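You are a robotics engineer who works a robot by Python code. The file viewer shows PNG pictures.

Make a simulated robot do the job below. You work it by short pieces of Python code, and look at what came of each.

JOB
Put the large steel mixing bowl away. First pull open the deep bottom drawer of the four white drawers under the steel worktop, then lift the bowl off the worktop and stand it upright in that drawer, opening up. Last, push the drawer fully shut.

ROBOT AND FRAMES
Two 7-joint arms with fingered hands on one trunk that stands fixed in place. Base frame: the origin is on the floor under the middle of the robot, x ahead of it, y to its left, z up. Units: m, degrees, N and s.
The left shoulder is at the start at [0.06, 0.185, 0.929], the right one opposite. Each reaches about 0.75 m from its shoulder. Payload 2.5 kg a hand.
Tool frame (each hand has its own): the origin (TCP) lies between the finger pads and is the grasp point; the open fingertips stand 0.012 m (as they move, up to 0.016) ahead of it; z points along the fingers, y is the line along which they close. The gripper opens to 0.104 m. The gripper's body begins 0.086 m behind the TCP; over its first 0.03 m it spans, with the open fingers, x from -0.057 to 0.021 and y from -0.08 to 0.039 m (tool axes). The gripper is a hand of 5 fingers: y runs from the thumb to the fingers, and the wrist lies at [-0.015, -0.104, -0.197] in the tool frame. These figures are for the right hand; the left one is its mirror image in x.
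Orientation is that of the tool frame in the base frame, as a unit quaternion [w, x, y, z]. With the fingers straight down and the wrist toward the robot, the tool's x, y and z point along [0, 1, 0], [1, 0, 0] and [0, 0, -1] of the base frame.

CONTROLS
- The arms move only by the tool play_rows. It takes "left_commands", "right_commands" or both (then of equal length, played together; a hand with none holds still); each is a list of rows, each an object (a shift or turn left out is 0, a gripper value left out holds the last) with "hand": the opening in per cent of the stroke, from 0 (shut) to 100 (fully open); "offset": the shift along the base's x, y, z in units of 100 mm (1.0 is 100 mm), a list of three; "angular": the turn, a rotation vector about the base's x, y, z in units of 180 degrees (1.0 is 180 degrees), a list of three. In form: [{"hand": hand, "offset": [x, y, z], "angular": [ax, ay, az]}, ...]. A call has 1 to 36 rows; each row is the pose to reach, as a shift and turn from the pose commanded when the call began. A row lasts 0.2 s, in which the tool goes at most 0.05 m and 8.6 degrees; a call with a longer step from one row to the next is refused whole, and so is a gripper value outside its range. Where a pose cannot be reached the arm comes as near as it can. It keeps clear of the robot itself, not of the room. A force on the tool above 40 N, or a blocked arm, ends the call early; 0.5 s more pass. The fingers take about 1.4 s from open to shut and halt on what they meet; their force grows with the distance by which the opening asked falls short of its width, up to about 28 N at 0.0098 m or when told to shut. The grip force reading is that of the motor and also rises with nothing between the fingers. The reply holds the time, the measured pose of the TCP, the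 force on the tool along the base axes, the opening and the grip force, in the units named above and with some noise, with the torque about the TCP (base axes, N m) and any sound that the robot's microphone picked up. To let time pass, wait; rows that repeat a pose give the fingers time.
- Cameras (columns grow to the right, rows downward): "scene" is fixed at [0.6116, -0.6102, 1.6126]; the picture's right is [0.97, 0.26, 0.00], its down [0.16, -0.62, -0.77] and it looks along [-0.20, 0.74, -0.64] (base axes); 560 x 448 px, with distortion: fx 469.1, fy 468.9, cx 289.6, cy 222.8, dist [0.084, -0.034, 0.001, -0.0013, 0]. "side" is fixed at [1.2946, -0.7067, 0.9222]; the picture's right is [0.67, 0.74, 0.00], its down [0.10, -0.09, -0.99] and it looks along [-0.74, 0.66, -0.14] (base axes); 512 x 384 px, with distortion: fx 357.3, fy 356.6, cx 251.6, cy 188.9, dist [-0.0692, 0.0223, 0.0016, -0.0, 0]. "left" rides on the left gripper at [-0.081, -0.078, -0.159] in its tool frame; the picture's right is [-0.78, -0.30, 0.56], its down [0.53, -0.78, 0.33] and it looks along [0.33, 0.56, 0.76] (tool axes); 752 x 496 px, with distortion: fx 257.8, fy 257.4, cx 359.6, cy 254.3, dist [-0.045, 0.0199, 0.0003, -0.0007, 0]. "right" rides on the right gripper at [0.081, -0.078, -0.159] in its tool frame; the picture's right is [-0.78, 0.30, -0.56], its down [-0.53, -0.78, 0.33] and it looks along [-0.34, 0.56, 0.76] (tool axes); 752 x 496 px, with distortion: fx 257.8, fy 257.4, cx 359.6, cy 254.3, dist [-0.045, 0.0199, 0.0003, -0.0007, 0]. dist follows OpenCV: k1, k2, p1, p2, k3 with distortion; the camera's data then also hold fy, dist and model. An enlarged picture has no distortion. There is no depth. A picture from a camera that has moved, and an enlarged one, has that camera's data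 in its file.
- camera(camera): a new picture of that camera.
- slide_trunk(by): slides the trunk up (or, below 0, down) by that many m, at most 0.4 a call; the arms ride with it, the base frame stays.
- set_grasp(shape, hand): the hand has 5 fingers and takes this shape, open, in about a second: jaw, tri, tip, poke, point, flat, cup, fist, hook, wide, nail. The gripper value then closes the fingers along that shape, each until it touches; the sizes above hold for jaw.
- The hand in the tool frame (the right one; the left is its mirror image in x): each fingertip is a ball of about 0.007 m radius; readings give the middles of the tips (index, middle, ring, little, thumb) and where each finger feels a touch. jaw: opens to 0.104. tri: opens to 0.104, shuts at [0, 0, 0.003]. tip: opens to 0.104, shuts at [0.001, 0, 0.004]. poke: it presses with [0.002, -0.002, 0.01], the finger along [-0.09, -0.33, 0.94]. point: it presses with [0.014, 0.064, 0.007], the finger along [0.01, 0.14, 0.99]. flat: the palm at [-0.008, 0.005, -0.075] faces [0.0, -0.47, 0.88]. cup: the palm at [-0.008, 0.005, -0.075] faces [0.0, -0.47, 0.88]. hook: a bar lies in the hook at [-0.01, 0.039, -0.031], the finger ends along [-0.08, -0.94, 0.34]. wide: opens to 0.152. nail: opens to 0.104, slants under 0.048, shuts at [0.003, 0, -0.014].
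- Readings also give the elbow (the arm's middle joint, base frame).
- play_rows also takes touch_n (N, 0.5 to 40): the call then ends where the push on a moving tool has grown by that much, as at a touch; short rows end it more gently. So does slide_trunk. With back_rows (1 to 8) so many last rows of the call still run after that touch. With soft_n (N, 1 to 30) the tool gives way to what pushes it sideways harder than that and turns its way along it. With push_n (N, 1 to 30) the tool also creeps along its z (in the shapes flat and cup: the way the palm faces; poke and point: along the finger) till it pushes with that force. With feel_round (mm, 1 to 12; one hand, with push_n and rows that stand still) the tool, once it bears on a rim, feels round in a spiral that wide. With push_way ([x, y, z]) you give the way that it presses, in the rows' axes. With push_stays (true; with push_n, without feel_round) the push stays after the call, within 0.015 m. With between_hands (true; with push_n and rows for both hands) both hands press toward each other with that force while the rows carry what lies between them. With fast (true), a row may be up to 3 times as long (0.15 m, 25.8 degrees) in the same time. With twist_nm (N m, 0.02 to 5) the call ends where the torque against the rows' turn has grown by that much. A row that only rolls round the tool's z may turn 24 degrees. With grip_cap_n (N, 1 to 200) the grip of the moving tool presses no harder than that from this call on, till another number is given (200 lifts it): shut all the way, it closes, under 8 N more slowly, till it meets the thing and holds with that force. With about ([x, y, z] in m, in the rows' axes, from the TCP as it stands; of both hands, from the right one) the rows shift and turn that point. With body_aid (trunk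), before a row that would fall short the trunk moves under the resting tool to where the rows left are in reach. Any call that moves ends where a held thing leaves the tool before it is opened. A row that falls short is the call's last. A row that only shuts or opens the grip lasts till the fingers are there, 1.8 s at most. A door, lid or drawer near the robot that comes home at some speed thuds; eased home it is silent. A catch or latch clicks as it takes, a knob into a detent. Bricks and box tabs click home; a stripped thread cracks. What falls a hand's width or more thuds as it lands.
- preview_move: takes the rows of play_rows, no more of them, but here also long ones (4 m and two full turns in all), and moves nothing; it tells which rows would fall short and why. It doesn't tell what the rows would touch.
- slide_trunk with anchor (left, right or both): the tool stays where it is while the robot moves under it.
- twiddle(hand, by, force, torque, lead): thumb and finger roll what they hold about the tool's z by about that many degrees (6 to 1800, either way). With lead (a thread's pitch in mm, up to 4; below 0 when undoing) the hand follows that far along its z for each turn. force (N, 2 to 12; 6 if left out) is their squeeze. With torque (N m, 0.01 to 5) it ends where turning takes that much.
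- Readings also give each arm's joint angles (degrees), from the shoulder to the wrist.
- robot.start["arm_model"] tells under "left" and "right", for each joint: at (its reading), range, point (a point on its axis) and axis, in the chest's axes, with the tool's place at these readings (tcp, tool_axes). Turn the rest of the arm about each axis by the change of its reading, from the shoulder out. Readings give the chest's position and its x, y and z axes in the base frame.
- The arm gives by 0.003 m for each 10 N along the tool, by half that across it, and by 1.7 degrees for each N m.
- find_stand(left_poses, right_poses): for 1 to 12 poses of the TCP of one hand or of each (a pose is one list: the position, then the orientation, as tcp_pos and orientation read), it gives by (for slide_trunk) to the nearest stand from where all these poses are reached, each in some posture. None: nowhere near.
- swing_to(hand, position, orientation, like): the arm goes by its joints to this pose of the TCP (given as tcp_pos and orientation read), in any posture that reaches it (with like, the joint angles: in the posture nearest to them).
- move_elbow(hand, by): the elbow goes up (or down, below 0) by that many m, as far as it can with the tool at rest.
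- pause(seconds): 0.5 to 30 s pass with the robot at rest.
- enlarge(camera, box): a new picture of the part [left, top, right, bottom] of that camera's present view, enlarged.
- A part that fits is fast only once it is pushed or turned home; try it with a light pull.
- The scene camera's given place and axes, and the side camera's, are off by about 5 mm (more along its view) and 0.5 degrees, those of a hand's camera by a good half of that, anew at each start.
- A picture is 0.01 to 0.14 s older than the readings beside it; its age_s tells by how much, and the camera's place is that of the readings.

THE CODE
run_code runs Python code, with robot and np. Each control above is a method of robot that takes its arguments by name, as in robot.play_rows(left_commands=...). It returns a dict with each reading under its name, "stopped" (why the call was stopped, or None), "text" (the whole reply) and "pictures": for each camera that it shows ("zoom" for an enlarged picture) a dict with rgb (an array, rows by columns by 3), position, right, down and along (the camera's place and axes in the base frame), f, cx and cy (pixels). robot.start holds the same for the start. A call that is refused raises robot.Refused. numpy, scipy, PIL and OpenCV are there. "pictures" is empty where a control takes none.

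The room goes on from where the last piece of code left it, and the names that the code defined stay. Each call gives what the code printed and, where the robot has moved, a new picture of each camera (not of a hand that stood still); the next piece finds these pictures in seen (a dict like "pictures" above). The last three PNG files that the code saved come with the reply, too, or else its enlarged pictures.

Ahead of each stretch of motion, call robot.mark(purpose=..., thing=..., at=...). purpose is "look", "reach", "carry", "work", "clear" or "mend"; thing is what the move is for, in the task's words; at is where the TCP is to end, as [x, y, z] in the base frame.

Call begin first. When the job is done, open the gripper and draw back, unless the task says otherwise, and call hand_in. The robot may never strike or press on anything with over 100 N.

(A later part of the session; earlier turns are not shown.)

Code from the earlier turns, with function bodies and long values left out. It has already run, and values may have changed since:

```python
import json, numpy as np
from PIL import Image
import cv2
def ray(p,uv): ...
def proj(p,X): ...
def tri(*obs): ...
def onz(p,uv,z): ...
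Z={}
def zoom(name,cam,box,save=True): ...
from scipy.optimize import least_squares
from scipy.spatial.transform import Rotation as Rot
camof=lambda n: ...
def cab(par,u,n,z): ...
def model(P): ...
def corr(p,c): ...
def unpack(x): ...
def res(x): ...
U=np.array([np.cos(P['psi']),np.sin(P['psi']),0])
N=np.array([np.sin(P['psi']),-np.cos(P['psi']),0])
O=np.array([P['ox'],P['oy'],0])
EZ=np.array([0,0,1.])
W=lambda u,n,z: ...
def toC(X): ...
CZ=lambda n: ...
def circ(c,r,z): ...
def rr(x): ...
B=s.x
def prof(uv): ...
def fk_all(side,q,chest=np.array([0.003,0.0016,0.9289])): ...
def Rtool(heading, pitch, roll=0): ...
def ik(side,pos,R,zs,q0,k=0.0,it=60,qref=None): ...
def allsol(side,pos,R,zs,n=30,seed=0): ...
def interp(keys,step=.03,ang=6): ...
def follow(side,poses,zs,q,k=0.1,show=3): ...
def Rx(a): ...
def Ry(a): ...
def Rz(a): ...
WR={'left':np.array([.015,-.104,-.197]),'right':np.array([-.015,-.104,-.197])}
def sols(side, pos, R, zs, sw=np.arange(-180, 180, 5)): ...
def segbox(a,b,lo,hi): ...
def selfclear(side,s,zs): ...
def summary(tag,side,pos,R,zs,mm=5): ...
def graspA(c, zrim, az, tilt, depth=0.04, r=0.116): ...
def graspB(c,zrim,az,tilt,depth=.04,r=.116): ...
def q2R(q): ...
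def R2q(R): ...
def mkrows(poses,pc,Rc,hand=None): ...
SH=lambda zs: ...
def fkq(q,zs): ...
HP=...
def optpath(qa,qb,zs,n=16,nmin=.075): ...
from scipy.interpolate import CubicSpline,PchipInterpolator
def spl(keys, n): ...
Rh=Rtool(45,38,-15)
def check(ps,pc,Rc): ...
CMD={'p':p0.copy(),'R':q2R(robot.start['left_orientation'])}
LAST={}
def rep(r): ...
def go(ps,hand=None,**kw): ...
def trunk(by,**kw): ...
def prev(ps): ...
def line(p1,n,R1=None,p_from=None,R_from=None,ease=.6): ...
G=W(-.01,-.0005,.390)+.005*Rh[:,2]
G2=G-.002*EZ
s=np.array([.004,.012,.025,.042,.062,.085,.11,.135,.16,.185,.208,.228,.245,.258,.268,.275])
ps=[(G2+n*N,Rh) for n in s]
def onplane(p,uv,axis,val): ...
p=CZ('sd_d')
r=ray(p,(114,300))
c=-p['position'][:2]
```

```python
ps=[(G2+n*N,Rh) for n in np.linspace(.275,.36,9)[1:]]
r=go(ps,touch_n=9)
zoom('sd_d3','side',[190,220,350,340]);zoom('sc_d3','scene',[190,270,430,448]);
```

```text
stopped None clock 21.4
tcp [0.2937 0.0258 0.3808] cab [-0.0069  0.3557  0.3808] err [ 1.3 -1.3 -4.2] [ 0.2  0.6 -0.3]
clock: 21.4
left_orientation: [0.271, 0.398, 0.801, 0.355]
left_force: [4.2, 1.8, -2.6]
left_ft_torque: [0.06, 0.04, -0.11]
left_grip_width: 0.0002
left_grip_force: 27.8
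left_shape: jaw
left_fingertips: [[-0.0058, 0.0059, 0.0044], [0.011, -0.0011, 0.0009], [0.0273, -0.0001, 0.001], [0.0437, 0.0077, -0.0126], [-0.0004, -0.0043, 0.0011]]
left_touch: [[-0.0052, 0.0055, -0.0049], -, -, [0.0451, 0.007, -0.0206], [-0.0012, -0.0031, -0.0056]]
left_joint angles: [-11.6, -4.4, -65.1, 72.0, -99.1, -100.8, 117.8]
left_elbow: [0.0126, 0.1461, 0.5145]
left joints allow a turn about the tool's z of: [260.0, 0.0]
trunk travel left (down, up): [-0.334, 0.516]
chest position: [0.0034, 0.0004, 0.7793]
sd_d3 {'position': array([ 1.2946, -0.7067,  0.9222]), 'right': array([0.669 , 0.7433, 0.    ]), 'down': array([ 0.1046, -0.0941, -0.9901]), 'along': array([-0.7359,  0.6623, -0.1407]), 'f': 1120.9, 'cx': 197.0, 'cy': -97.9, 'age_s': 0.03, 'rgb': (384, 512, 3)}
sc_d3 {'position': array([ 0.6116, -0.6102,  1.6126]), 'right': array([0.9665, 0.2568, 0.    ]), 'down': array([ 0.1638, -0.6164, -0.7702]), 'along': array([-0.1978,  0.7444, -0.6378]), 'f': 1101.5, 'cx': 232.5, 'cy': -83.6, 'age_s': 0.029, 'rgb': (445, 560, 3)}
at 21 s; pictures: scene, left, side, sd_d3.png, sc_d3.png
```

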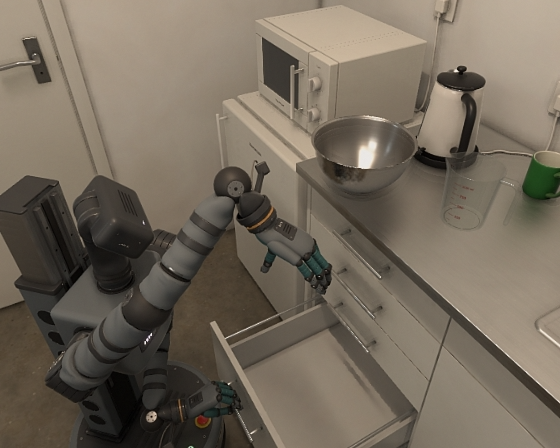

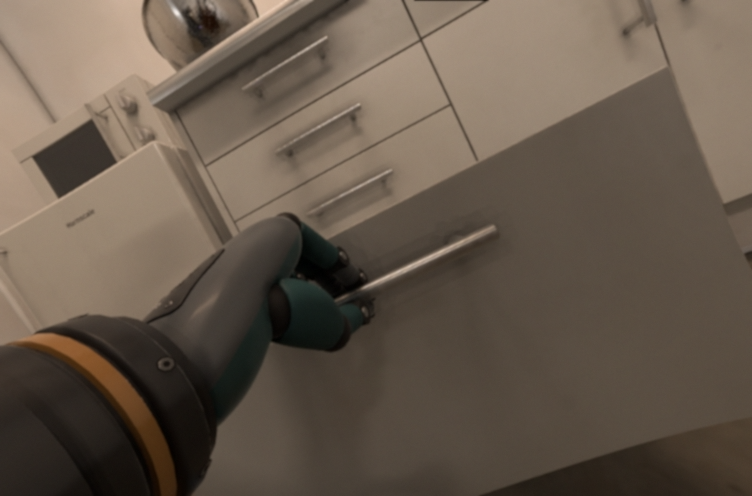

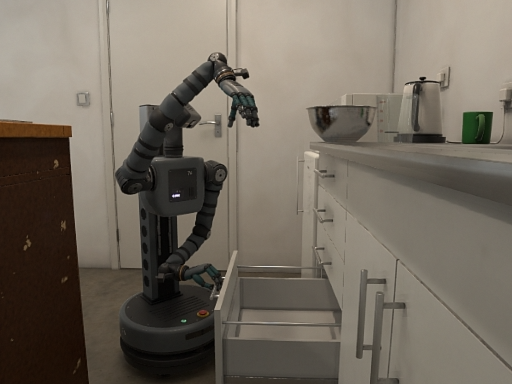

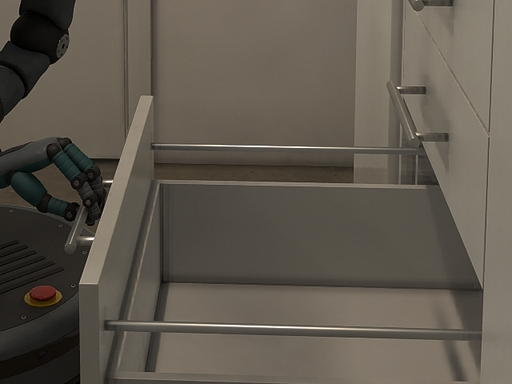

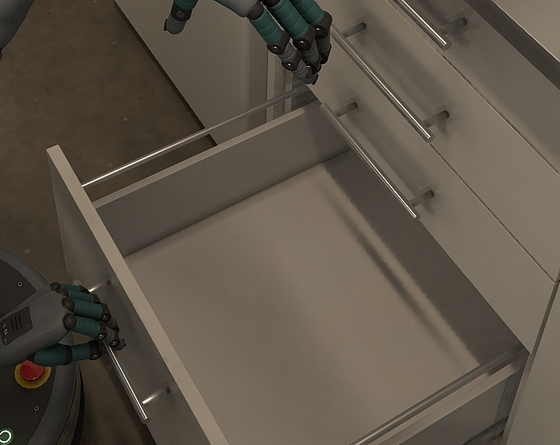

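```python
def intool(p,uv,tp,Rm,x):
    r=Rm.T@ray(p,uv);o=Rm.T@(p['position']-tp);return (o+r*(x-o[0])/r[0]).round(4)
tp2=np.array([0.4616,0.239,0.4449]);Rm2=q2R([0.274,0.395,0.802,0.356])
print('tri PIP',Rm2.T@(tri((CZ('sd_h2'),(302.3,142.8)),(Z['l_h2'],(248,116)))[0]-tp2))
print('tri thumb IP',Rm2.T@(tri((CZ('sd_h2'),(261.3,225.8)),(Z['l_h2'],(334,358)))[0]-tp2))
print('open 36%')
for nm,uv,x in[('th base',(380,302),-.015),('th mcp',(452,400),-.008),('th ip',(523,452),-.003),('th tip',(577,468),0),('th inner1',(430,298),-.01),('th inner2',(462,345),-.01),('th inner3',(478,385),-.007),('th inner4',(530,420),-.003),('i mcp',(507,230),-.02),('i pip',(605,286),-.014),('i dip',(645,338),-.01),('i tip',(660,375),-.006),('palm1',(440,287),-.005),('palm2',(480,270),-.01),('palm3',(505,255),-.02),('i inner',(585,296),-.014)]:
    print(nm,intool(CZ('sd_h2'),np.array(uv)/2-.25,tp2,Rm2,x))
tp3=np.array([0.5468,0.2826,0.3827]);Rm3=q2R([0.272,0.398,0.801,0.354])
print('closed')
for nm,uv,x in[('th base',(203,240),-.015),('th mcp',(259,288),-.008),('th ip',(312,309),-.003),('th inner1',(240,238),-.01),('th inner2',(262,260),-.01),('th inner3',(275,277),-.007),('th inner4',(310,287),-.003),('i mcp',(284,190),-.02),('i pip',(329,250),-.014),('i dip',(349,286),-.01),('palm2',(262,222),-.01),('palm3',(282,210),-.02),('i inner',(314,250),-.014)]:
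    print(nm,intool(CZ('sd_h3'),uv,tp3,Rm3,x))
# drawer inside
a,b=CZ('sd_d3'),CZ('sc_d3')
for nm,u1,u2 in[('far rail front end',(153,146),(83,186)),('front top far in',(153,97),(59,146)),('wall top inner far/front',(161,184),(100,207)),('near rail front end',(105,325),None)]:
    if u2:X,e=tri((a,u1),(b,u2));print(nm,toC(X),e)
def line3(p,uv1,uv2,q,uv3,uv4):
    # line parallel to N seen in two cameras -> (u,z)
    A=[];bb=[]
    for c,uv in[(p,uv1),(p,uv2),(q,uv3),(q,uv4)]:
        r=ray(c,uv);m=np.cross(r,N);m/=np.linalg.norm(m);A.append([m@U,m@EZ]);bb.append(m@(c['position']-O))
    return np.linalg.lstsq(np.array(A),np.array(bb),rcond=None)[0].round(4)
print('far floor edge',line3(a,(165,282),(470,290),b,(125,257),(348,151)))
print('far wall top inner',line3(a,(165,184),(430,189),b,(100,207),(318,108)))
print('far rail',line3(a,(155,146),(410,151),b,(85,185),(260,106)))
print('near rail',line3(a,(110,325),(470,336),b,(360,442),(505,359)))
```

```text
tri PIP [-0.01036182  0.03852596 -0.0332691 ]
tri thumb IP [-0.00376101 -0.03597143 -0.01676099]
open 36%
th base [-0.015  -0.0255 -0.0983]
th mcp [-0.008  -0.0379 -0.0516]
th ip [-0.003  -0.0358 -0.0169]
th tip [ 0.     -0.0267  0.0033]
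th inner1 [-0.01   -0.0118 -0.0843]
th inner2 [-0.01   -0.0175 -0.0625]
th inner3 [-0.007  -0.0263 -0.0475]
th inner4 [-0.003 -0.024 -0.023]
i mcp [-0.02    0.0327 -0.0776]
i pip [-0.014   0.0404 -0.0343]
i dip [-0.01    0.0342 -0.0094]
i tip [-0.006   0.026   0.0044]
palm1 [-0.005  -0.0069 -0.0843]
palm2 [-0.01    0.0106 -0.0761]
palm3 [-0.02    0.0245 -0.0719]
i inner [-0.014   0.032  -0.0377]
closed
th base [-0.015  -0.0272 -0.0967]
th mcp [-0.008 -0.028 -0.05 ]
th ip [-0.003  -0.0161 -0.0161]
th inner1 [-0.01   -0.011  -0.0797]
th inner2 [-0.01   -0.0122 -0.0602]
th inner3 [-0.007  -0.0156 -0.0469]
th inner4 [-0.003  -0.0061 -0.0261]
i mcp [-0.02    0.0346 -0.079 ]
i pip [-0.014   0.0232 -0.0332]
i dip [-0.01    0.0133 -0.009 ]
palm2 [-0.01    0.0067 -0.0758]
palm3 [-0.02    0.0239 -0.0718]
i inner [-0.014   0.0167 -0.0402]
far rail front end [-0.2317  0.2963  0.3867] [0.0055 0.0055]
front top far in [-0.2712  0.3044  0.44  ] [0.0001 0.0001]
wall top inner far/front [-0.2212  0.2822  0.3388] [0.0085 0.0085]
far floor edge [-0.2288  0.1901]
far wall top inner [-0.2296  0.3313]
far rail [-0.2393  0.3808]
near rail [0.2383 0.3819]
at 21 s; pictures: none, as the robot has not moved
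```

```python
qn=np.array(LAST['r']['left_joint angles'])
def gB(c,zrim,az,tilt=28,depth=.056,r=.107):return graspB(c,zrim,az,tilt,depth,r)
for zs in(1.18,):
  for az in(160,175):
    pg,Rg=gB(B,1.033,az);print('az',az,pg.round(3),'wrist',(pg+Rg@WR['left']).round(3))
    for up in(0,.09):
      for s in sols('left',pg+up*EZ,Rg,zs,sw=np.arange(0,150,15)):
        if s['bw']==1:print('  ',up,s['s'],s['br'],s['q'].round(0),s['el'].round(2))
print('over the drawer')
for zs,zr in[(1.18,1.06),(.78,.313)]:
    pg,Rg=gB(W(.0,.15,0),zr,160)
    for s in sols('left',pg,Rg,zs,sw=np.arange(0,150,15)):
        if s['bw']==1:print('  ',zs,s['s'],s['br'],s['q'].round(0),s['el'].round(2))
```

```text
az 160 [0.423 0.476 0.977] wrist [0.417 0.462 1.2  ]
   0 45 0 [  65.   69.  -49.   71. -108.  112.  -24.] [0.17 0.43 1.14]
   0 60 0 [ 88.  72. -83.  71. -96. 103. -22.] [0.16 0.44 1.18]
   0 75 0 [ 114.   70. -120.   71.  -84.   94.  -22.] [0.16 0.43 1.21]
   0 75 1 [-66. 110.  60.  71. -84.  94. -22.] [0.16 0.43 1.21]
   0 90 1 [-50. 116.  33.  71. -72.  85. -24.] [0.17 0.42 1.25]
   0 105 1 [-43. 123.  14.  71. -59.  77. -28.] [0.18 0.41 1.28]
   0 120 1 [-41. 132.   1.  71. -45.  70. -33.] [0.19 0.39 1.3 ]
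   0 135 1 [-42. 140. -11.  71. -30.  65. -41.] [0.21 0.36 1.32]
   0.09 60 0 [ 120.   67. -110.   65.  -87.  110.  -25.] [0.17 0.43 1.23]
   0.09 60 1 [-60. 113.  70.  65. -87. 110. -25.] [0.17 0.43 1.23]
   0.09 75 0 [ 136.   63. -137.   65.  -75.  102.  -26.] [0.17 0.42 1.27]
   0.09 75 1 [-44. 117.  43.  65. -75. 102. -26.] [0.17 0.42 1.27]
   0.09 90 1 [-36. 124.  23.  65. -63.  94. -29.] [0.17 0.41 1.3 ]
   0.09 105 1 [-32. 131.   7.  65. -50.  87. -34.] [0.17 0.39 1.32]
   0.09 120 1 [-32. 139.  -6.  65. -37.  82. -40.] [0.19 0.36 1.34]
   0.09 135 1 [-34. 147. -17.  65. -23.  77. -47.] [0.2  0.34 1.35]
az 175 [0.417 0.448 0.977] wrist [0.415 0.433 1.2  ]
   0 45 0 [  60.   68.  -44.   78. -105.  114.   -2.] [0.17 0.43 1.14]
   0 60 0 [ 84.  73. -78.  78. -93. 105.   0.] [0.16 0.44 1.17]
   0 75 0 [ 114.   71. -119.   78.  -82.   95.   -0.] [0.16 0.43 1.21]
   0 75 1 [-66. 109.  61.  78. -82.  95.  -0.] [0.16 0.43 1.21]
   0 90 1 [-48. 115.  33.  78. -70.  86.  -3.] [0.16 0.42 1.25]
   0 105 1 [-40. 123.  14.  78. -58.  77.  -7.] [0.17 0.41 1.28]
   0 120 1 [-38. 133.   1.  78. -45.  69. -13.] [0.19 0.38 1.31]
   0 135 1 [-39. 142. -10.  78. -30.  64. -22.] [0.21 0.35 1.33]
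   0.09 60 0 [ 119.   69. -107.   73.  -83.  111.   -2.] [0.17 0.43 1.23]
   0.09 60 1 [-61. 111.  73.  73. -83. 111.  -2.] [0.17 0.43 1.23]
   0.09 75 0 [ 138.   64. -137.   73.  -72.  103.   -4.] [0.16 0.42 1.27]
   0.09 75 1 [-42. 116.  43.  73. -72. 103.  -4.] [0.16 0.42 1.27]
   0.09 90 1 [-33. 123.  23.  73. -61.  94.  -7.] [0.16 0.41 1.3 ]
   0.09 105 1 [-29. 132.   8.  73. -49.  87. -13.] [0.17 0.38 1.33]
   0.09 120 1 [-29. 140.  -5.  73. -36.  81. -19.] [0.18 0.36 1.35]
over the drawer
   1.18 75 0 [ 76.  58. -63. 124. -80. 113.  48.] [0.22 0.4  1.15]
   1.18 90 0 [101.  60. -92. 124. -75. 100.  45.] [0.21 0.41 1.21]
   1.18 105 0 [ 125.   57. -120.  124.  -69.   87.   41.] [0.2  0.4  1.27]
   1.18 105 1 [-55. 123.  60. 124. -69.  87.  41.] [0.2  0.4  1.27]
   1.18 120 0 [ 141.   48. -141.  124.  -61.   75.   35.] [0.19 0.38 1.32]
   1.18 120 1 [-39. 132.  39. 124. -61.  75.  35.] [0.19 0.38 1.32]
   1.18 135 1 [-29. 143.  25. 124. -52.  63.  27.] [0.18 0.34 1.36]
   0.78 30 0 [   4.   20.  -23.   87. -160.   93.    0.] [0.1  0.27 0.53]
   0.78 45 0 [  10.   29.  -36.   87. -149.   88.   10.] [0.12 0.3  0.54]
   0.78 60 0 [  18.   36.  -52.   87. -139.   82.   18.] [0.14 0.33 0.57]
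   0.78 75 0 [  29.   41.  -70.   87. -130.   74.   26.] [0.17 0.35 0.59]
   0.78 90 0 [  43.   43.  -90.   87. -122.   66.   33.] [0.2  0.35 0.62]
   0.78 105 0 [  56.   41. -110.   87. -114.   56.   38.] [0.24 0.35 0.65]
   0.78 120 0 [  67.   36. -128.   87. -106.   46.   43.] [0.27 0.33 0.68]
   0.78 135 0 [  75.   29. -144.   87.  -98.   36.   46.] [0.29 0.3  0.7 ]
at 21 s; pictures: none, as the robot has not moved
```

```python
def gB(c,zrim,az,tilt=24,roll=0,depth=.055,r=.110):
    p,R=graspB(c,zrim,az,tilt,depth,r)
    return p,R@Ry(np.radians(roll))
pg,Rg=gB(B,1.033,135,roll=-15);print(toC(pg),toC(pg+Rg@WR['left']),Rg.round(2))
back=CMD['p']-.002*EZ-.032*Rh[:,2]
def optpath2(qa,qb,zs,n=14,ctr=B[:2]):
    T=np.linspace(0,1,n+1)[1:-1]
    def Q(x):
        x=x.reshape(3,7);return qa+(qb-qa)*T[:,None]+np.sin(np.pi*np.outer(T,[1,2,3]))@x
    def f(x):
        qs=np.vstack([qa,Q(x),qb]);r=list((np.diff(qs,axis=0)/20).ravel());prev=None
        for i,q in enumerate(qs):
            el,w,p,R=fkq(q,zs)
            if prev is not None:r+=list((p-prev[0])/.03)+list(Rot.from_matrix(R@prev[1].T).as_rotvec()/.15)
            prev=(p,R)
            X=p+HP@R.T;nn=(X-O)@N
            d=np.hypot(np.maximum(0,nn-.03),np.maximum(0,X[:,2]-1.0))-np.minimum(np.maximum(0,.03-nn),np.maximum(0,1.0-X[:,2]))
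            r+=list(np.maximum(0,.045-d)/.005)
            r.append(max(0,q[3]-120)/2)
        return np.array(r)
    s=least_squares(f,np.zeros(21),diff_step=1e-3,x_scale=10)
    return np.vstack([qa,Q(s.x),qb])
PLAN={}
for zs in(1.18,1.28):
  for az,roll in[(135,-15),(150,-12),(165,0)]:
    pg,Rg=gB(B,1.033,az,roll=roll);pre=pg-.09*Rg[:,2]
    L=[s for s in sols('left',pre,Rg,zs,sw=np.arange(0,150,5)) if s['bw']==1 and s['br']==0 and s['m']>4]
    if not L:print(zs,az,'none');continue
    sb=L[min(2,len(L)-1)];print(zs,az,roll,'sw',L[0]['s'],L[-1]['s'],sb['q'].round(0))
    qa_,e,_=ik('left',back+(zs-.78)*EZ,Rh,zs,qn)
    qs=optpath2(qa_,sb['q'],zs)
    up=[fkq(q,zs)[2:] for q in qs[1:-1]]+[(pre,Rg)]
    pc,_=gB(W(0,.165,0),1.07,az,roll=roll);pd,_=gB(W(0.01,.13,0),.313,az,roll=roll)
    seq=up+[(pg,Rg),(pg+.037*EZ,Rg),(pc,Rg)]
    rel=[(back,Rh)]+[(p-(zs-.78)*EZ,R) for p,R in seq]+[(pd,Rg)]
    PLAN[zs,az]=(qs,up,rel)
    print('   ',len(rel),prev(rel))
```

```text
[-0.2468 -0.0988  0.978 ] [-0.2275 -0.0333  1.1906] [[-0.61 -0.65  0.46]
 [-0.76  0.65 -0.09]
 [-0.24 -0.41 -0.88]]
1.18 135 -15 sw 45 60 [ 126.   79. -115.   80. -104.  103.  -41.]
    19 left hand would fall short: row 11, 12, 13, 18, 19 (row 11: joint 4 at its end (1 is at the shoulder); short by 0.032 m and 200.0 degrees; another posture of the arm reaches the last pose; with body_aid the robot looks for a place from which the rows are in reach)
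1.18 150 -12 sw 60 65 [ 145.   75. -139.   85.  -93.  104.  -22.]
    19 left hand would fall short: row 11, 12, 13, 14, 18, 19 (row 11: joint 3, 4 at its end (1 is at the shoulder); short by 0.036 m and 217.0 degrees; another posture of the arm reaches the last pose; with body_aid the robot looks for a place from which the rows are in reach)
1.18 165 0 sw 65 70 [ 143.   69. -141.   75.  -78.  107.  -17.]
    19 left hand would fall short: row 12 (row 12: joint 4 at its end (1 is at the shoulder); short by 0.037 m and 219.0 degrees; another posture of the arm reaches the last pose; with body_aid the robot looks for a place from which the rows are in reach)
1.28 135 -15 sw 30 75 [  30.   71.  -14.   83. -128.  104.  -44.]
    19 left hand would fall short: row 11, 12, 13, 14, 18, 19 (row 11: the arm would meet the robot's body; short by 0.014 m and 75.0 degrees; another posture of the arm reaches the last pose; with body_aid the robot looks for a place from which the rows are in reach)
1.28 150 -12 sw 45 75 [  49.   79.  -43.   89. -112.  104.  -20.]
    19 left hand would fall short: row 11, 12, 13, 14, 15, 18, 19 (row 11: the arm would meet the robot's body; short by 0.014 m and 81.0 degrees; another posture of the arm reaches the last pose; with body_aid the robot looks for a place from which the rows are in reach)
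1.28 165 0 sw 55 80 [ 93.  78. -93.  79. -93. 102. -14.]
    19 left hand would fall short: row 12, 13, 18, 19 (row 12: the arm would meet the robot's body; short by 0.01 m and 74.0 degrees; another posture of the arm reaches the last pose; with body_aid the robot looks for a place from which the rows are in reach)
at 21 s; pictures: scene, side
```

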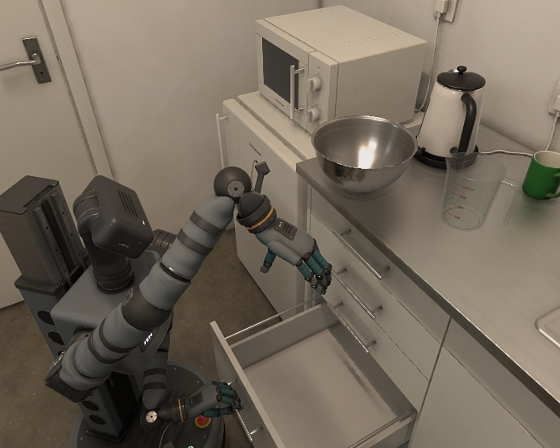

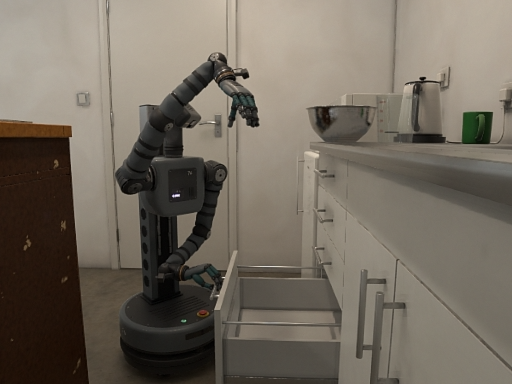

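```python
def mkrows(poses,pc,Rc,hand=None):
    rows=[];last=np.zeros(3)
    for i,(p,R) in enumerate(poses):
        rv=Rot.from_matrix(R@Rc.T).as_rotvec();a=np.linalg.norm(rv)
        if a>1e-6:
            alt=rv*(a-2*np.pi)/a
            if np.linalg.norm(alt-last)<np.linalg.norm(rv-last):rv=alt
        last=rv
        d={'offset':[float(v) for v in (p-pc)*10],'angular':[float(v) for v in rv/np.pi]}
        if hand is not None:d['hand']=float(hand[i] if np.ndim(hand) else hand)
        rows.append(d)
    return rows
for k,(qs,up,rel) in PLAN.items():
    print(k,[round(np.linalg.norm(r_['angular'])*180) for r_ in mkrows(rel,CMD['p'],CMD['R'])]);print('   ',prev(rel))
qs,up,rel=PLAN[1.18,165]
for q in qs:
    el,w,p,R=fkq(q,1.18);print(q.round(0),toC(p).round(2),'wr',w.round(2),'el',el.round(2),'z',R[:,2].round(2),'y',R[:,1].round(2))
```

```text
(1.18, 135) [0, 19, 40, 61, 82, 102, 121, 139, 158, 176, 193, 209, 222, 234, 248, 248, 248, 248, 248]
    every row is in reach
(1.18, 150) [0, 18, 38, 58, 78, 97, 115, 132, 149, 168, 185, 200, 213, 225, 237, 237, 237, 237, 237]
    every row is in reach
(1.18, 165) [0, 17, 35, 53, 72, 90, 107, 123, 139, 157, 173, 188, 200, 210, 223, 223, 223, 223, 223]
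    every row is in reach
(1.28, 135) [0, 18, 37, 57, 76, 95, 114, 133, 152, 171, 189, 206, 221, 235, 248, 248, 248, 248, 248]
    every row is in reach
(1.28, 150) [0, 17, 35, 54, 72, 90, 109, 127, 145, 163, 181, 197, 211, 224, 237, 237, 237, 237, 237]
    every row is in reach
(1.28, 165) [0, 16, 34, 51, 69, 87, 104, 121, 137, 154, 170, 185, 198, 210, 223, 223, 223, 223, 223]
    every row is in reach
[ -15.   -5.  -68.   75. -102. -104.  115.] [-0.02  0.38  0.8 ] wr [ 0.07 -0.09  0.84] el [0.   0.14 0.92] z [ 0.72  0.36 -0.6 ] y [0.43 0.44 0.79]
[-10.   9. -72.  86. -99. -93. 107.] [-0.01  0.34  0.8 ] wr [ 0.09 -0.02  0.82] el [0.02 0.21 0.91] z [ 0.79  0.26 -0.56] y [0.52 0.19 0.83]
[ -4.  24. -75.  96. -95. -81.  99.] [-0.    0.31  0.81] wr [0.11 0.05 0.83] el [0.05 0.28 0.93] z [ 0.83  0.16 -0.53] y [ 0.55 -0.11  0.83]
[  3.  39. -78. 105. -91. -68.  93.] [0.   0.28 0.81] wr [0.14 0.12 0.84] el [0.08 0.34 0.96] z [ 0.85  0.07 -0.52] y [ 0.5  -0.41  0.76]
[ 13.  53. -80. 113. -85. -52.  87.] [0.   0.25 0.83] wr [0.18 0.18 0.88] el [0.1  0.39 1.01] z [ 0.84 -0.01 -0.54] y [ 0.4  -0.67  0.63]
[ 25.  65. -82. 118. -78. -33.  82.] [-0.    0.22  0.85] wr [0.22 0.23 0.92] el [0.12 0.42 1.06] z [ 0.81 -0.06 -0.58] y [ 0.25 -0.86  0.44]
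[ 41.  75. -85. 121. -71. -11.  78.] [-0.01  0.19  0.87] wr [0.26 0.27 0.98] el [0.12 0.44 1.11] z [ 0.76 -0.1  -0.65] y [ 0.08 -0.97  0.24]
[ 59.  80. -88. 120. -64.  15.  73.] [-0.03  0.17  0.9 ] wr [0.3  0.3  1.04] el [0.12 0.45 1.15] z [ 0.69 -0.13 -0.72] y [-0.12 -0.99  0.06]
[ 78.  82. -93. 115. -59.  41.  67.] [-0.05  0.15  0.94] wr [0.33 0.33 1.11] el [0.12 0.45 1.17] z [ 0.61 -0.16 -0.78] y [-0.35 -0.93 -0.08]
[ 97.  81. -99. 108. -56.  67.  59.] [-0.08  0.13  0.98] wr [0.36 0.35 1.17] el [0.12 0.45 1.18] z [ 0.54 -0.18 -0.82] y [-0.58 -0.79 -0.2 ]
[ 113.   78. -106.  100.  -55.   87.   49.] [-0.12  0.11  1.03] wr [0.38 0.37 1.23] el [0.13 0.44 1.21] z [ 0.49 -0.18 -0.86] y [-0.75 -0.59 -0.3 ]
[ 126.   74. -114.   93.  -58.  102.   36.] [-0.16  0.08  1.06] wr [0.39 0.38 1.28] el [0.14 0.44 1.23] z [ 0.45 -0.15 -0.88] y [-0.85 -0.37 -0.37]
[ 135.   71. -123.   86.  -63.  109.   20.] [-0.19  0.05  1.08] wr [0.39 0.4  1.3 ] el [0.14 0.44 1.24] z [ 0.44 -0.13 -0.89] y [-0.89 -0.17 -0.42]
[ 140.   70. -132.   80.  -70.  110.    2.] [-0.22  0.01  1.07] wr [0.39 0.43 1.3 ] el [0.14 0.43 1.25] z [ 0.43 -0.12 -0.89] y [-0.9   0.02 -0.44]
[ 143.   69. -141.   75.  -78.  107.  -17.] [-0.26 -0.03  1.06] wr [0.39 0.46 1.28] el [0.14 0.43 1.26] z [ 0.39 -0.11 -0.91] y [-0.88  0.24 -0.41]
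at 21 s; pictures: scene, side
```

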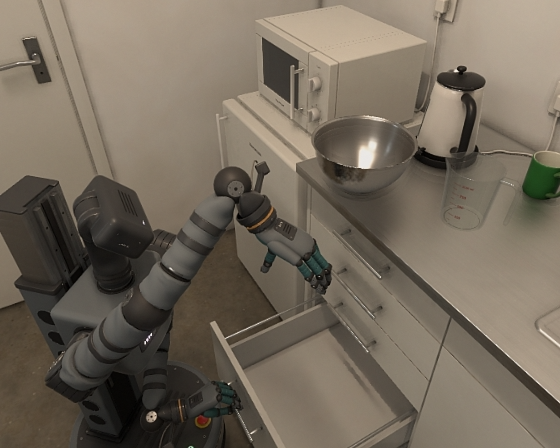

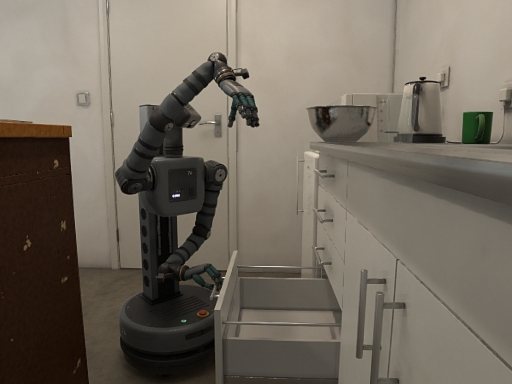

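```python
back=CMD['p']-.001*EZ-.034*Rh[:,2]
print(prev([(back,Rh)]))
robot.mark(purpose='clear',thing='handle of the bottom drawer',at=[float(v) for v in back])
r=go([(CMD['p'],Rh)]+line(back,3),hand=27)
if r['stopped'] is None:
    tp=np.array(r['left_tcp_pos']);tips=toC(tp+np.array(r['left_fingertips'])@q2R(r['left_orientation']).T);print(tips)
    if tips[4,1]>.381 and np.linalg.norm(r['left_force'])<3:
        pg,Rg=gB(B,1.033,165,tilt=24,depth=.06,r=.109)
        robot.mark(purpose='reach',thing='large steel mixing bowl',at=[float(v) for v in pg])
        r=trunk(.4)
```

```text
every row is in reach
stopped None clock 24.3
tcp [0.2686 0.0148 0.4044] cab [-0.0168  0.3812  0.4044] err [ 0.7 -0.2  0.2] [-0.1  0.2  0.2]
clock: 24.3
left_orientation: [0.273, 0.393, 0.803, 0.356]
left_force: [0.8, 0.9, 0.6]
left_ft_torque: [0.0, -0.01, -0.01]
left_grip_width: 0.0274
left_grip_force: 0.1
left_shape: jaw
left_fingertips: [[-0.0059, 0.0206, 0.0034], [0.0111, 0.0208, 0.0046], [0.0267, 0.0218, 0.0005], [0.0432, 0.0242, -0.0119], [-0.0004, -0.0222, 0.0029]]
left_joint angles: [-10.1, -3.7, -74.3, 75.8, -96.1, -109.2, 113.3]
left_elbow: [0.0188, 0.1472, 0.5171]
left joints allow a turn about the tool's z of: [250.0, 0.0]
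trunk travel left (down, up): [-0.334, 0.516]
chest position: [0.0018, -0.0007, 0.7805]
[[-0.0103  0.3671  0.4195]
 [-0.0264  0.3626  0.4162]
 [-0.0426  0.362   0.417 ]
 [-0.0617  0.3667  0.4237]
 [-0.0157  0.3928  0.3853]]
stopped None clock 29.7
tcp [0.2681 0.0134 0.8045] cab [-0.0162  0.3826  0.8045] err [ 0.2 -1.6  0.3] [-0.2  0.1  0.3]
clock: 29.7
left_orientation: [0.274, 0.392, 0.803, 0.356]
left_force: [-0.7, 0.7, 0.3]
left_ft_torque: [0.01, -0.03, 0.03]
left_grip_width: 0.0274
left_grip_force: 0.0
left_shape: jaw
left_fingertips: [[-0.0059, 0.0206, 0.0034], [0.0111, 0.0208, 0.0046], [0.0267, 0.0218, 0.0005], [0.0432, 0.0242, -0.0119], [-0.0004, -0.0222, 0.0029]]
left_joint angles: [-10.1, -3.8, -74.4, 75.7, -96.1, -109.3, 113.4]
left_elbow: [0.0186, 0.1479, 0.9122]
trunk travel left (down, up): [-0.734, 0.116]
chest position: [0.002, -0.0003, 1.1798]
at 30 s; pictures: scene, right, left, side
```

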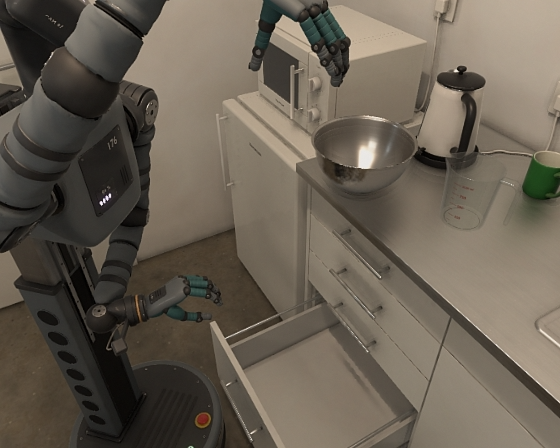

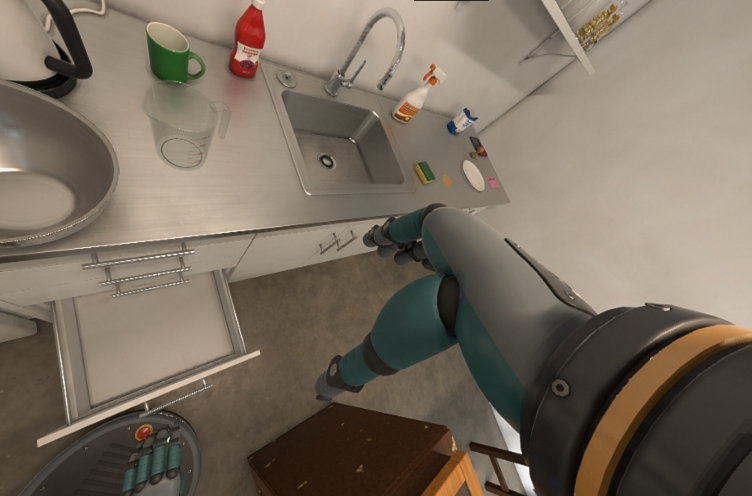

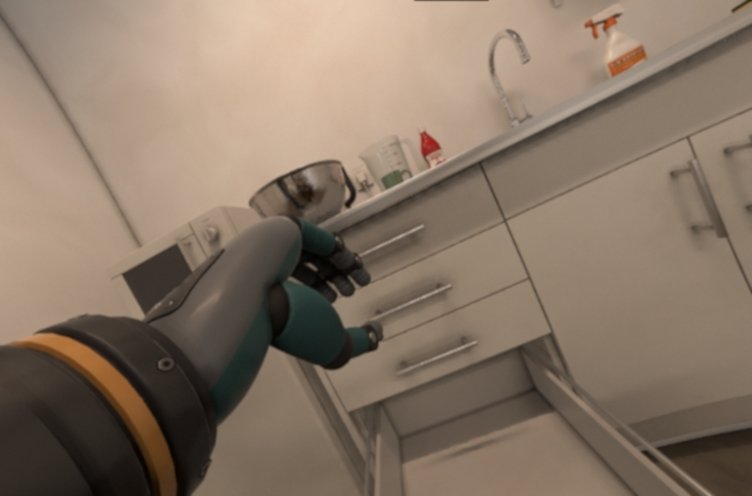

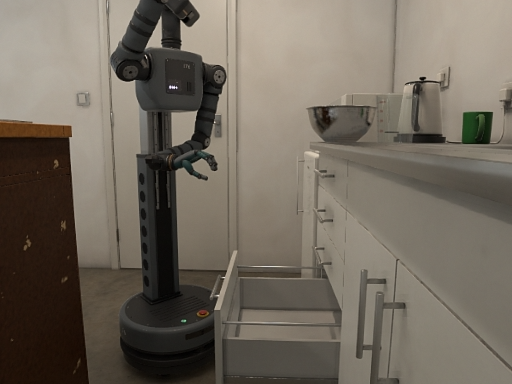

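```python
pl=seen['left'];pr=seen['right']
print('back wall floor',onplane(pl,(402,438),2,.19),onplane(pl,(535,389),2,.19))
def overlay(p,curves,name,scale=1):
    im=cv2.resize(p['rgb'],None,fx=scale,fy=scale,interpolation=cv2.INTER_CUBIC).copy()
    for X in curves:
        for u,v in (proj(p,X)+.5)*scale-.5:
            if abs(u)<5000 and abs(v)<5000:cv2.circle(im,(int(round(u)),int(round(v))),1,(255,0,0),-1)
    Image.fromarray(im).save(name+'.png')
rimc=circ(B[:2],B[2],B[3])[::20]
overlay(zoom('r_b2','right',[0,70,190,260]),[rimc],'r_b2')
overlay(zoom('l_b2','left',[230,140,380,240]),[rimc],'l_b2')
zoom('sc_b2','scene',[295,100,435,212]);overlay(CZ('sc_b2'),[rimc],'sc_b2',2)
```

```text
back wall floor [-0.2187 -0.1864  0.19  ] [ 0.225  -0.1851  0.19  ]
r_b2 {'position': array([0.3793, 0.0877, 1.5252]), 'right': array([ 0.2964, -0.7773,  0.5549]), 'down': array([-0.7788, -0.5331, -0.3307]), 'along': array([ 0.5528, -0.3341, -0.7634]), 'f': 657.0, 'cx': 1008.6, 'cy': 482.2, 'age_s': 0.052, 'rgb': (497, 752, 3)}
l_b2 {'position': array([ 0.1629, -0.1452,  0.85  ]), 'right': array([ 0.6921, -0.5729, -0.4391]), 'down': array([-0.3894,  0.2161, -0.8954]), 'along': array([ 0.6078,  0.7906, -0.0735]), 'f': 1255.6, 'cx': 646.3, 'cy': 566.8, 'age_s': 0.035, 'rgb': (497, 752, 3)}
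sc_b2 {'position': array([ 0.6116, -0.6102,  1.6126]), 'right': array([0.9665, 0.2568, 0.    ]), 'down': array([ 0.1638, -0.6164, -0.7702]), 'along': array([-0.1978,  0.7444, -0.6378]), 'f': 1873.9, 'cx': -19.4, 'cy': 488.4, 'age_s': 0.04, 'rgb': (445, 560, 3)}
at 30 s; pictures: r_b2.png, l_b2.png, sc_b2.png
```

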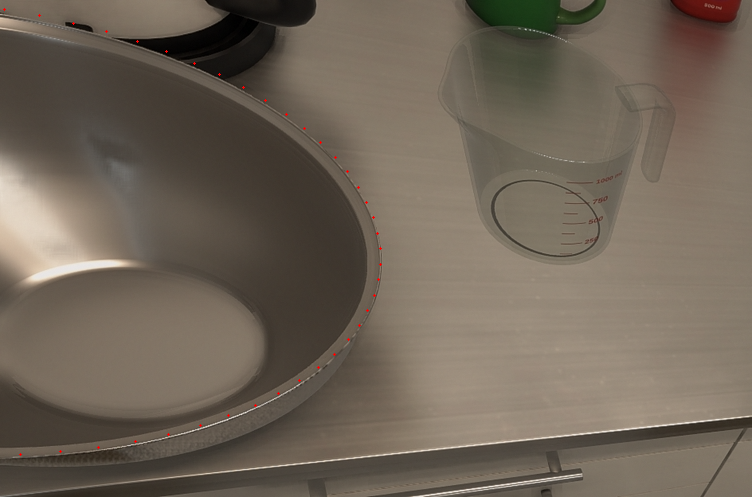

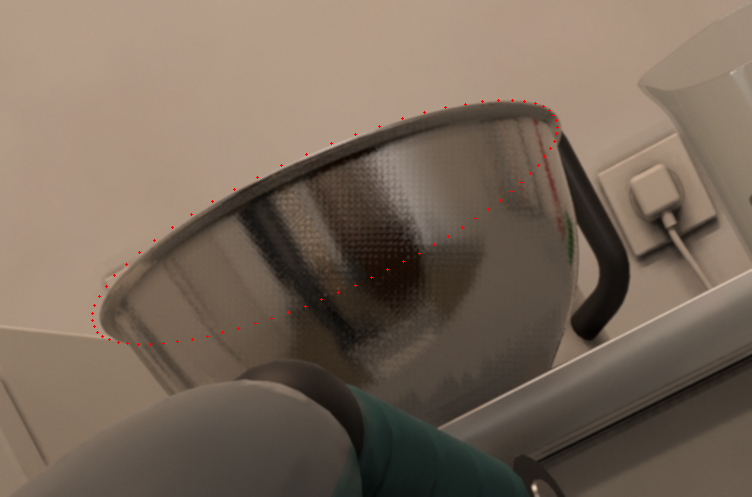

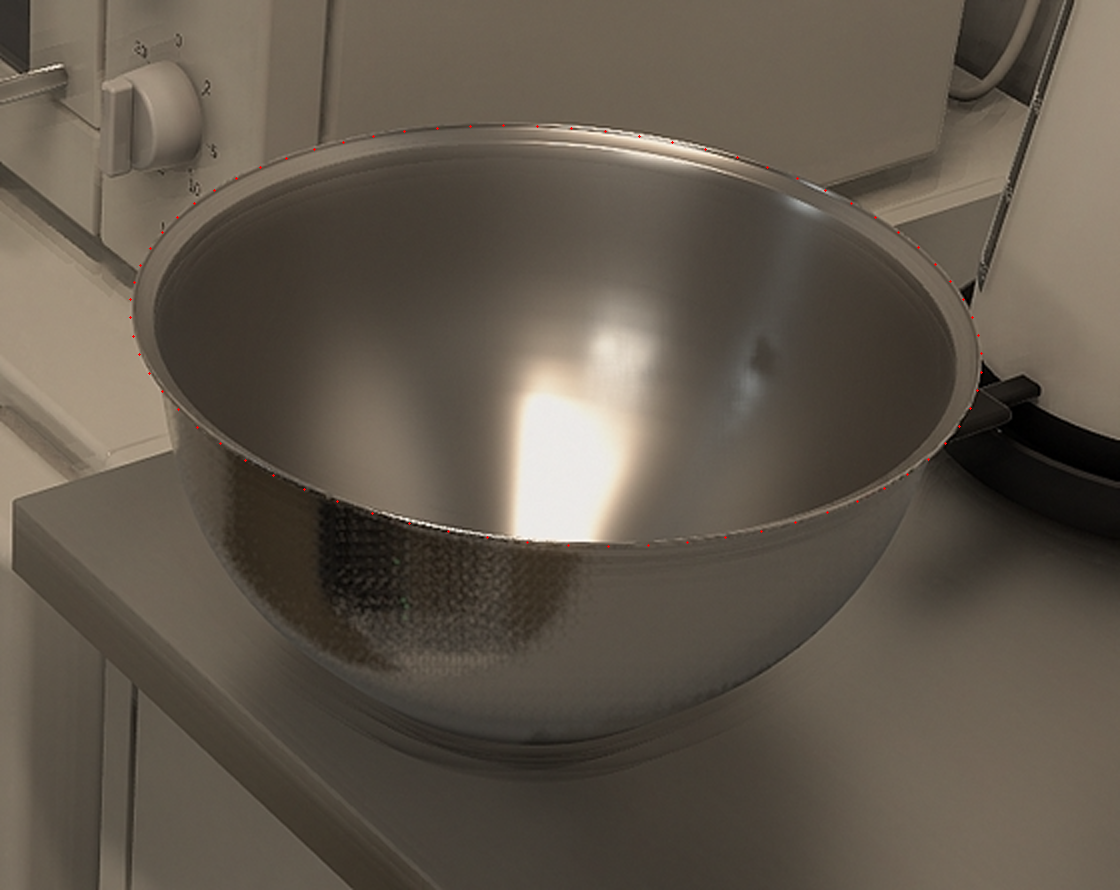

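```python
from scipy.spatial.transform import RotationSpline
def resample(poses,n=None,vmax=.046,amax=8.0,ease=.35):
    Pp=np.array([p for p,R in poses]);Rr=Rot.from_matrix([R for p,R in poses])
    d=np.maximum(np.linalg.norm(np.diff(Pp,axis=0),axis=1)/vmax,np.degrees((Rr[1:]*Rr[:-1].inv()).magnitude())/amax)
    t=np.r_[0,np.cumsum(d)];f=CubicSpline(t,Pp);g=RotationSpline(t,Rr)
    if n is None:n=int(np.ceil(t[-1]))+3
    v=np.ones(n);v[0]=v[-1]=.35;v[1]=v[-2]=.7
    s=np.cumsum(v)/v.sum()*t[-1]
    return [(f(x),g(x).as_matrix()) for x in s]
def rowsteps(rows):
    o=np.array([[0,0,0]]+[r['offset'] for r in rows])/10;a=np.array([[0,0,0]]+[r['angular'] for r in rows])*180
    return np.linalg.norm(np.diff(o,axis=0),axis=1).max().round(4),np.linalg.norm(np.diff(a,axis=0),axis=1).max().round(2)
pg,Rg=gB(B,1.033,165,tilt=24,depth=.06,r=.109);pre=pg-.09*Rg[:,2]
qn=np.array(LAST['r']['left_joint angles'])
sb=[s for s in sols('left',pre,Rg,1.18,sw=np.arange(0,150,5)) if s['bw']==1 and s['br']==0 and s['m']>2][1];print(sb['s'],sb['q'].round(0))
qs=optpath2(qn,sb['q'],1.18)
ps=resample([(CMD['p'],CMD['R'])]+[fkq(q,1.18)[2:] for q in qs[1:-1]]+[(pre,Rg)],n=35)
print(len(ps),check(ps,CMD['p'],CMD['R']),rowsteps(mkrows(ps,CMD['p'],CMD['R'])))
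HP2=np.array([[-.006,.034,.004],[.011,.034,.004],[.028,.034,0],[.043,.036,-.013],[0,-.034,.003],[-.004,-.042,-.017],[.05,.04,-.04],[-.012,.046,-.035],[.05,.03,-.08],[-.081,-.078,-.159],[.015,-.104,-.197]])
bowlpts=np.vstack([circ(B[:2],r_,z_)[::10] for r_,z_ in[(.131,1.033),(.122,1.02),(.119,1.0),(.111,.977),(.1,.955),(.08,.93)]])
def clear(p,R,hp=HP2):
    X=p+hp@R.T;db=np.linalg.norm(X[:,None]-bowlpts[None],axis=2).min()
    c=toC(X);dw=np.hypot(np.maximum(0,c[:,1]-.006),np.maximum(0,c[:,2]-.91)).min()
    dm=np.linalg.norm(np.c_[np.maximum(0,c[:,0]+.374),np.maximum(0,c[:,1]+.145),np.maximum(0,c[:,2]-1.125)],axis=1).min()
    return round(db,3),round(dw,3),round(dm,3)
for p_,R_ in ps[16::2]:print(toC(p_).round(3),clear(p_,R_))
pc,_=gB(W(0,.165,0),1.07,165,tilt=24,depth=.06,r=.109);pd,_=gB(W(0.02,.13,0),.313+.4,165,tilt=24,depth=.06,r=.109)
print(prev(ps));print(prev(ps[1::2]+[ps[-1],(pg,Rg),(pg+.037*EZ,Rg),(pc,Rg),(pd,Rg)]))
```

```text
65 [ 135.   72. -129.   75.  -82.  110.  -17.]
35 [0.031 6.8  ] (np.float64(0.0311), np.float64(7.34))
[-0.016  0.186  0.869] (np.float64(0.182), np.float64(0.156), np.float64(0.385))
[-0.03   0.169  0.893] (np.float64(0.135), np.float64(0.135), np.float64(0.351))
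[-0.048  0.155  0.924] (np.float64(0.115), np.float64(0.119), np.float64(0.323))
[-0.072  0.142  0.959] (np.float64(0.094), np.float64(0.115), np.float64(0.3))
[-0.099  0.126  0.996] (np.float64(0.061), np.float64(0.126), np.float64(0.259))
[-0.13   0.105  1.032] (np.float64(0.042), np.float64(0.146), np.float64(0.224))
[-0.164  0.077  1.064] (np.float64(0.044), np.float64(0.167), np.float64(0.203))
[-0.2    0.038  1.079] (np.float64(0.054), np.float64(0.159), np.float64(0.184))
[-0.24  -0.006  1.066] (np.float64(0.039), np.float64(0.138), np.float64(0.155))
[-0.263 -0.026  1.055] (np.float64(0.038), np.float64(0.128), np.float64(0.139))
every row is in reach
every row is in reach
at 30 s; pictures: scene, side
```

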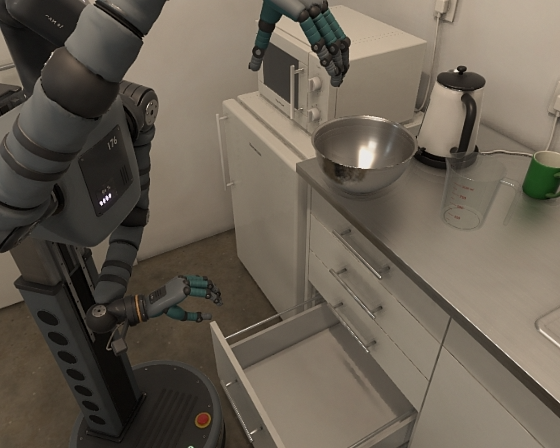

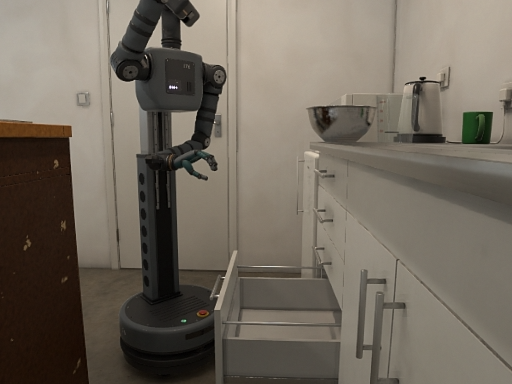

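```python
r=go(ps,hand=np.interp(np.arange(len(ps)),[0,8,28],[27,27,50]))
zoom('sc_p','scene',[250,20,440,200]);zoom('sd_p','side',[240,20,400,160]);
```

```text
stopped None clock 37.8
tcp [0.3854 0.4758 1.0551] cab [-0.2604 -0.0273  1.0551] err [ 2.6 -0.8 -0.1] [ 0.   0.2 -0.1]
clock: 37.8
left_orientation: [0.125, -0.595, 0.777, -0.164]
left_force: [0.8, -0.3, 0.2]
left_ft_torque: [0.01, -0.04, -0.02]
left_grip_width: 0.051
left_grip_force: 0.0
left_shape: jaw
left_fingertips: [[-0.0056, 0.0316, 0.0039], [0.011, 0.0328, 0.0039], [0.0272, 0.033, -0.0008], [0.0425, 0.0347, -0.0123], [-0.0006, -0.0346, 0.0034]]
left_joint angles: [124.2, 73.4, -113.1, 75.7, -86.9, 114.3, -15.1]
left_elbow: [0.1428, 0.4397, 1.2244]
left joints allow a turn about the tool's z of: [150.0, -200.0]
trunk travel left (down, up): [-0.734, 0.116]
chest position: [0.0033, 0.0028, 1.1776]
sc_p {'position': array([ 0.6116, -0.6102,  1.6126]), 'right': array([0.9665, 0.2568, 0.    ]), 'down': array([ 0.1638, -0.6164, -0.7702]), 'along': array([-0.1978,  0.7444, -0.6378]), 'f': 1177.3, 'cx': 142.2, 'cy': 502.3, 'age_s': 0.03, 'rgb': (445, 560, 3)}
sd_p {'position': array([ 1.2946, -0.7067,  0.9222]), 'right': array([0.669 , 0.7433, 0.    ]), 'down': array([ 0.1046, -0.0941, -0.9901]), 'along': array([-0.7359,  0.6623, -0.1407]), 'f': 945.1, 'cx': 69.8, 'cy': 460.5, 'age_s': 0.031, 'rgb': (384, 512, 3)}
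at 38 s; pictures: scene, left, side, sc_p.png, sd_p.png
```

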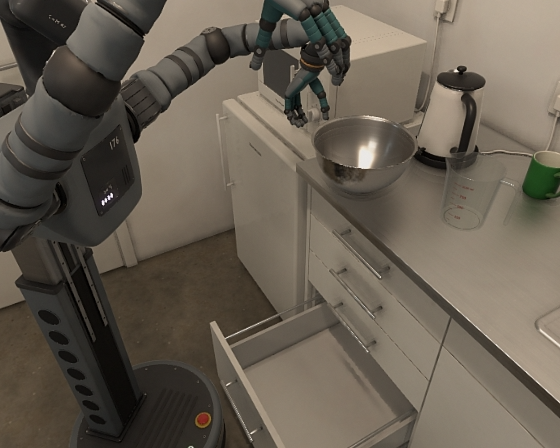

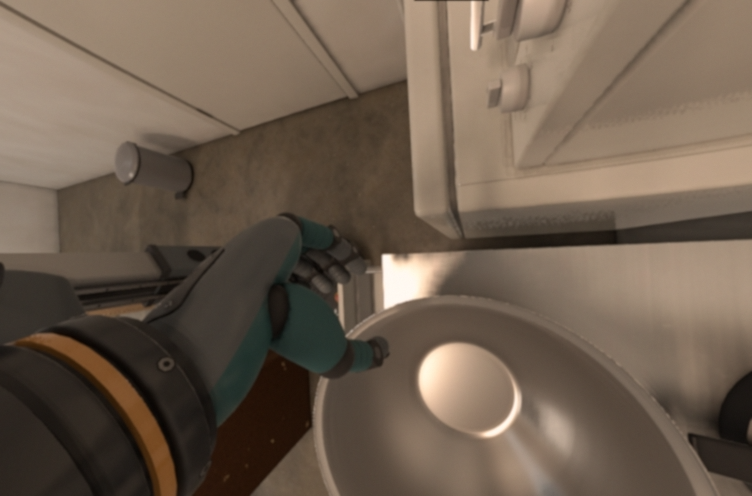

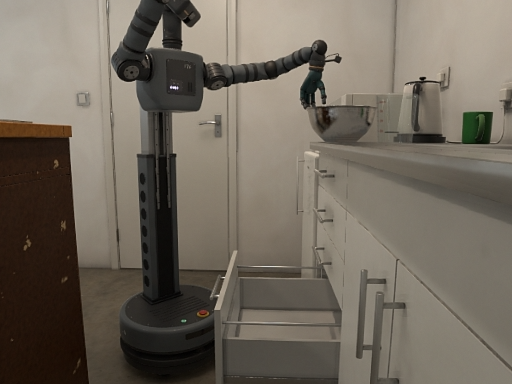

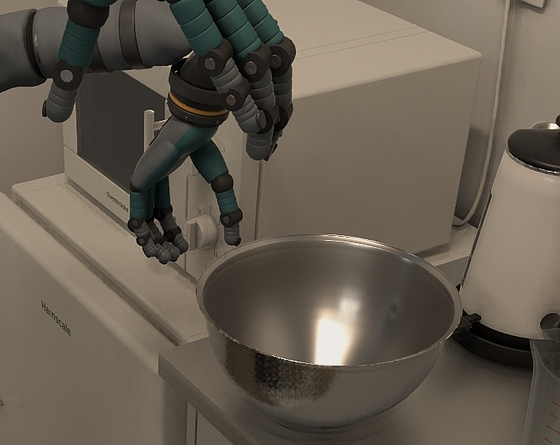

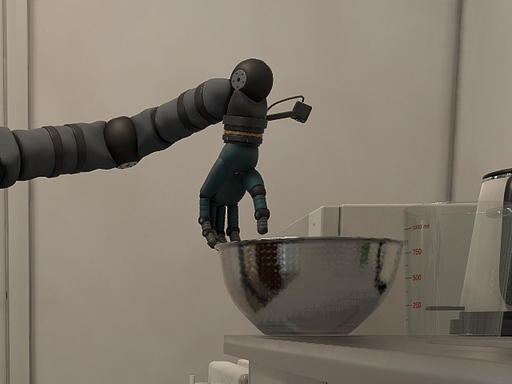

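```python
r=LAST['r'];tp=np.array(r['left_tcp_pos']);Rm=q2R(r['left_orientation']);tips=tp+np.array(r['left_fingertips'])@Rm.T
overlay(seen['left'],[circ(B[:2],B[2],B[3])[::12],circ(B[:2],.055,.913)[::30],tips],'l_o',2)
overlay(CZ('sc_p'),[rimc,tips],'sc_o',2);overlay(CZ('sd_p'),[rimc,tips],'sd_o',2)
print(prev(line(pg,6,Rg)+[(pg+.037*EZ,Rg),(pc,Rg),(pd,Rg)]))
```

```text
every row is in reach
at 38 s; pictures: scene, side, l_o.png, sc_o.png, sd_o.png
```

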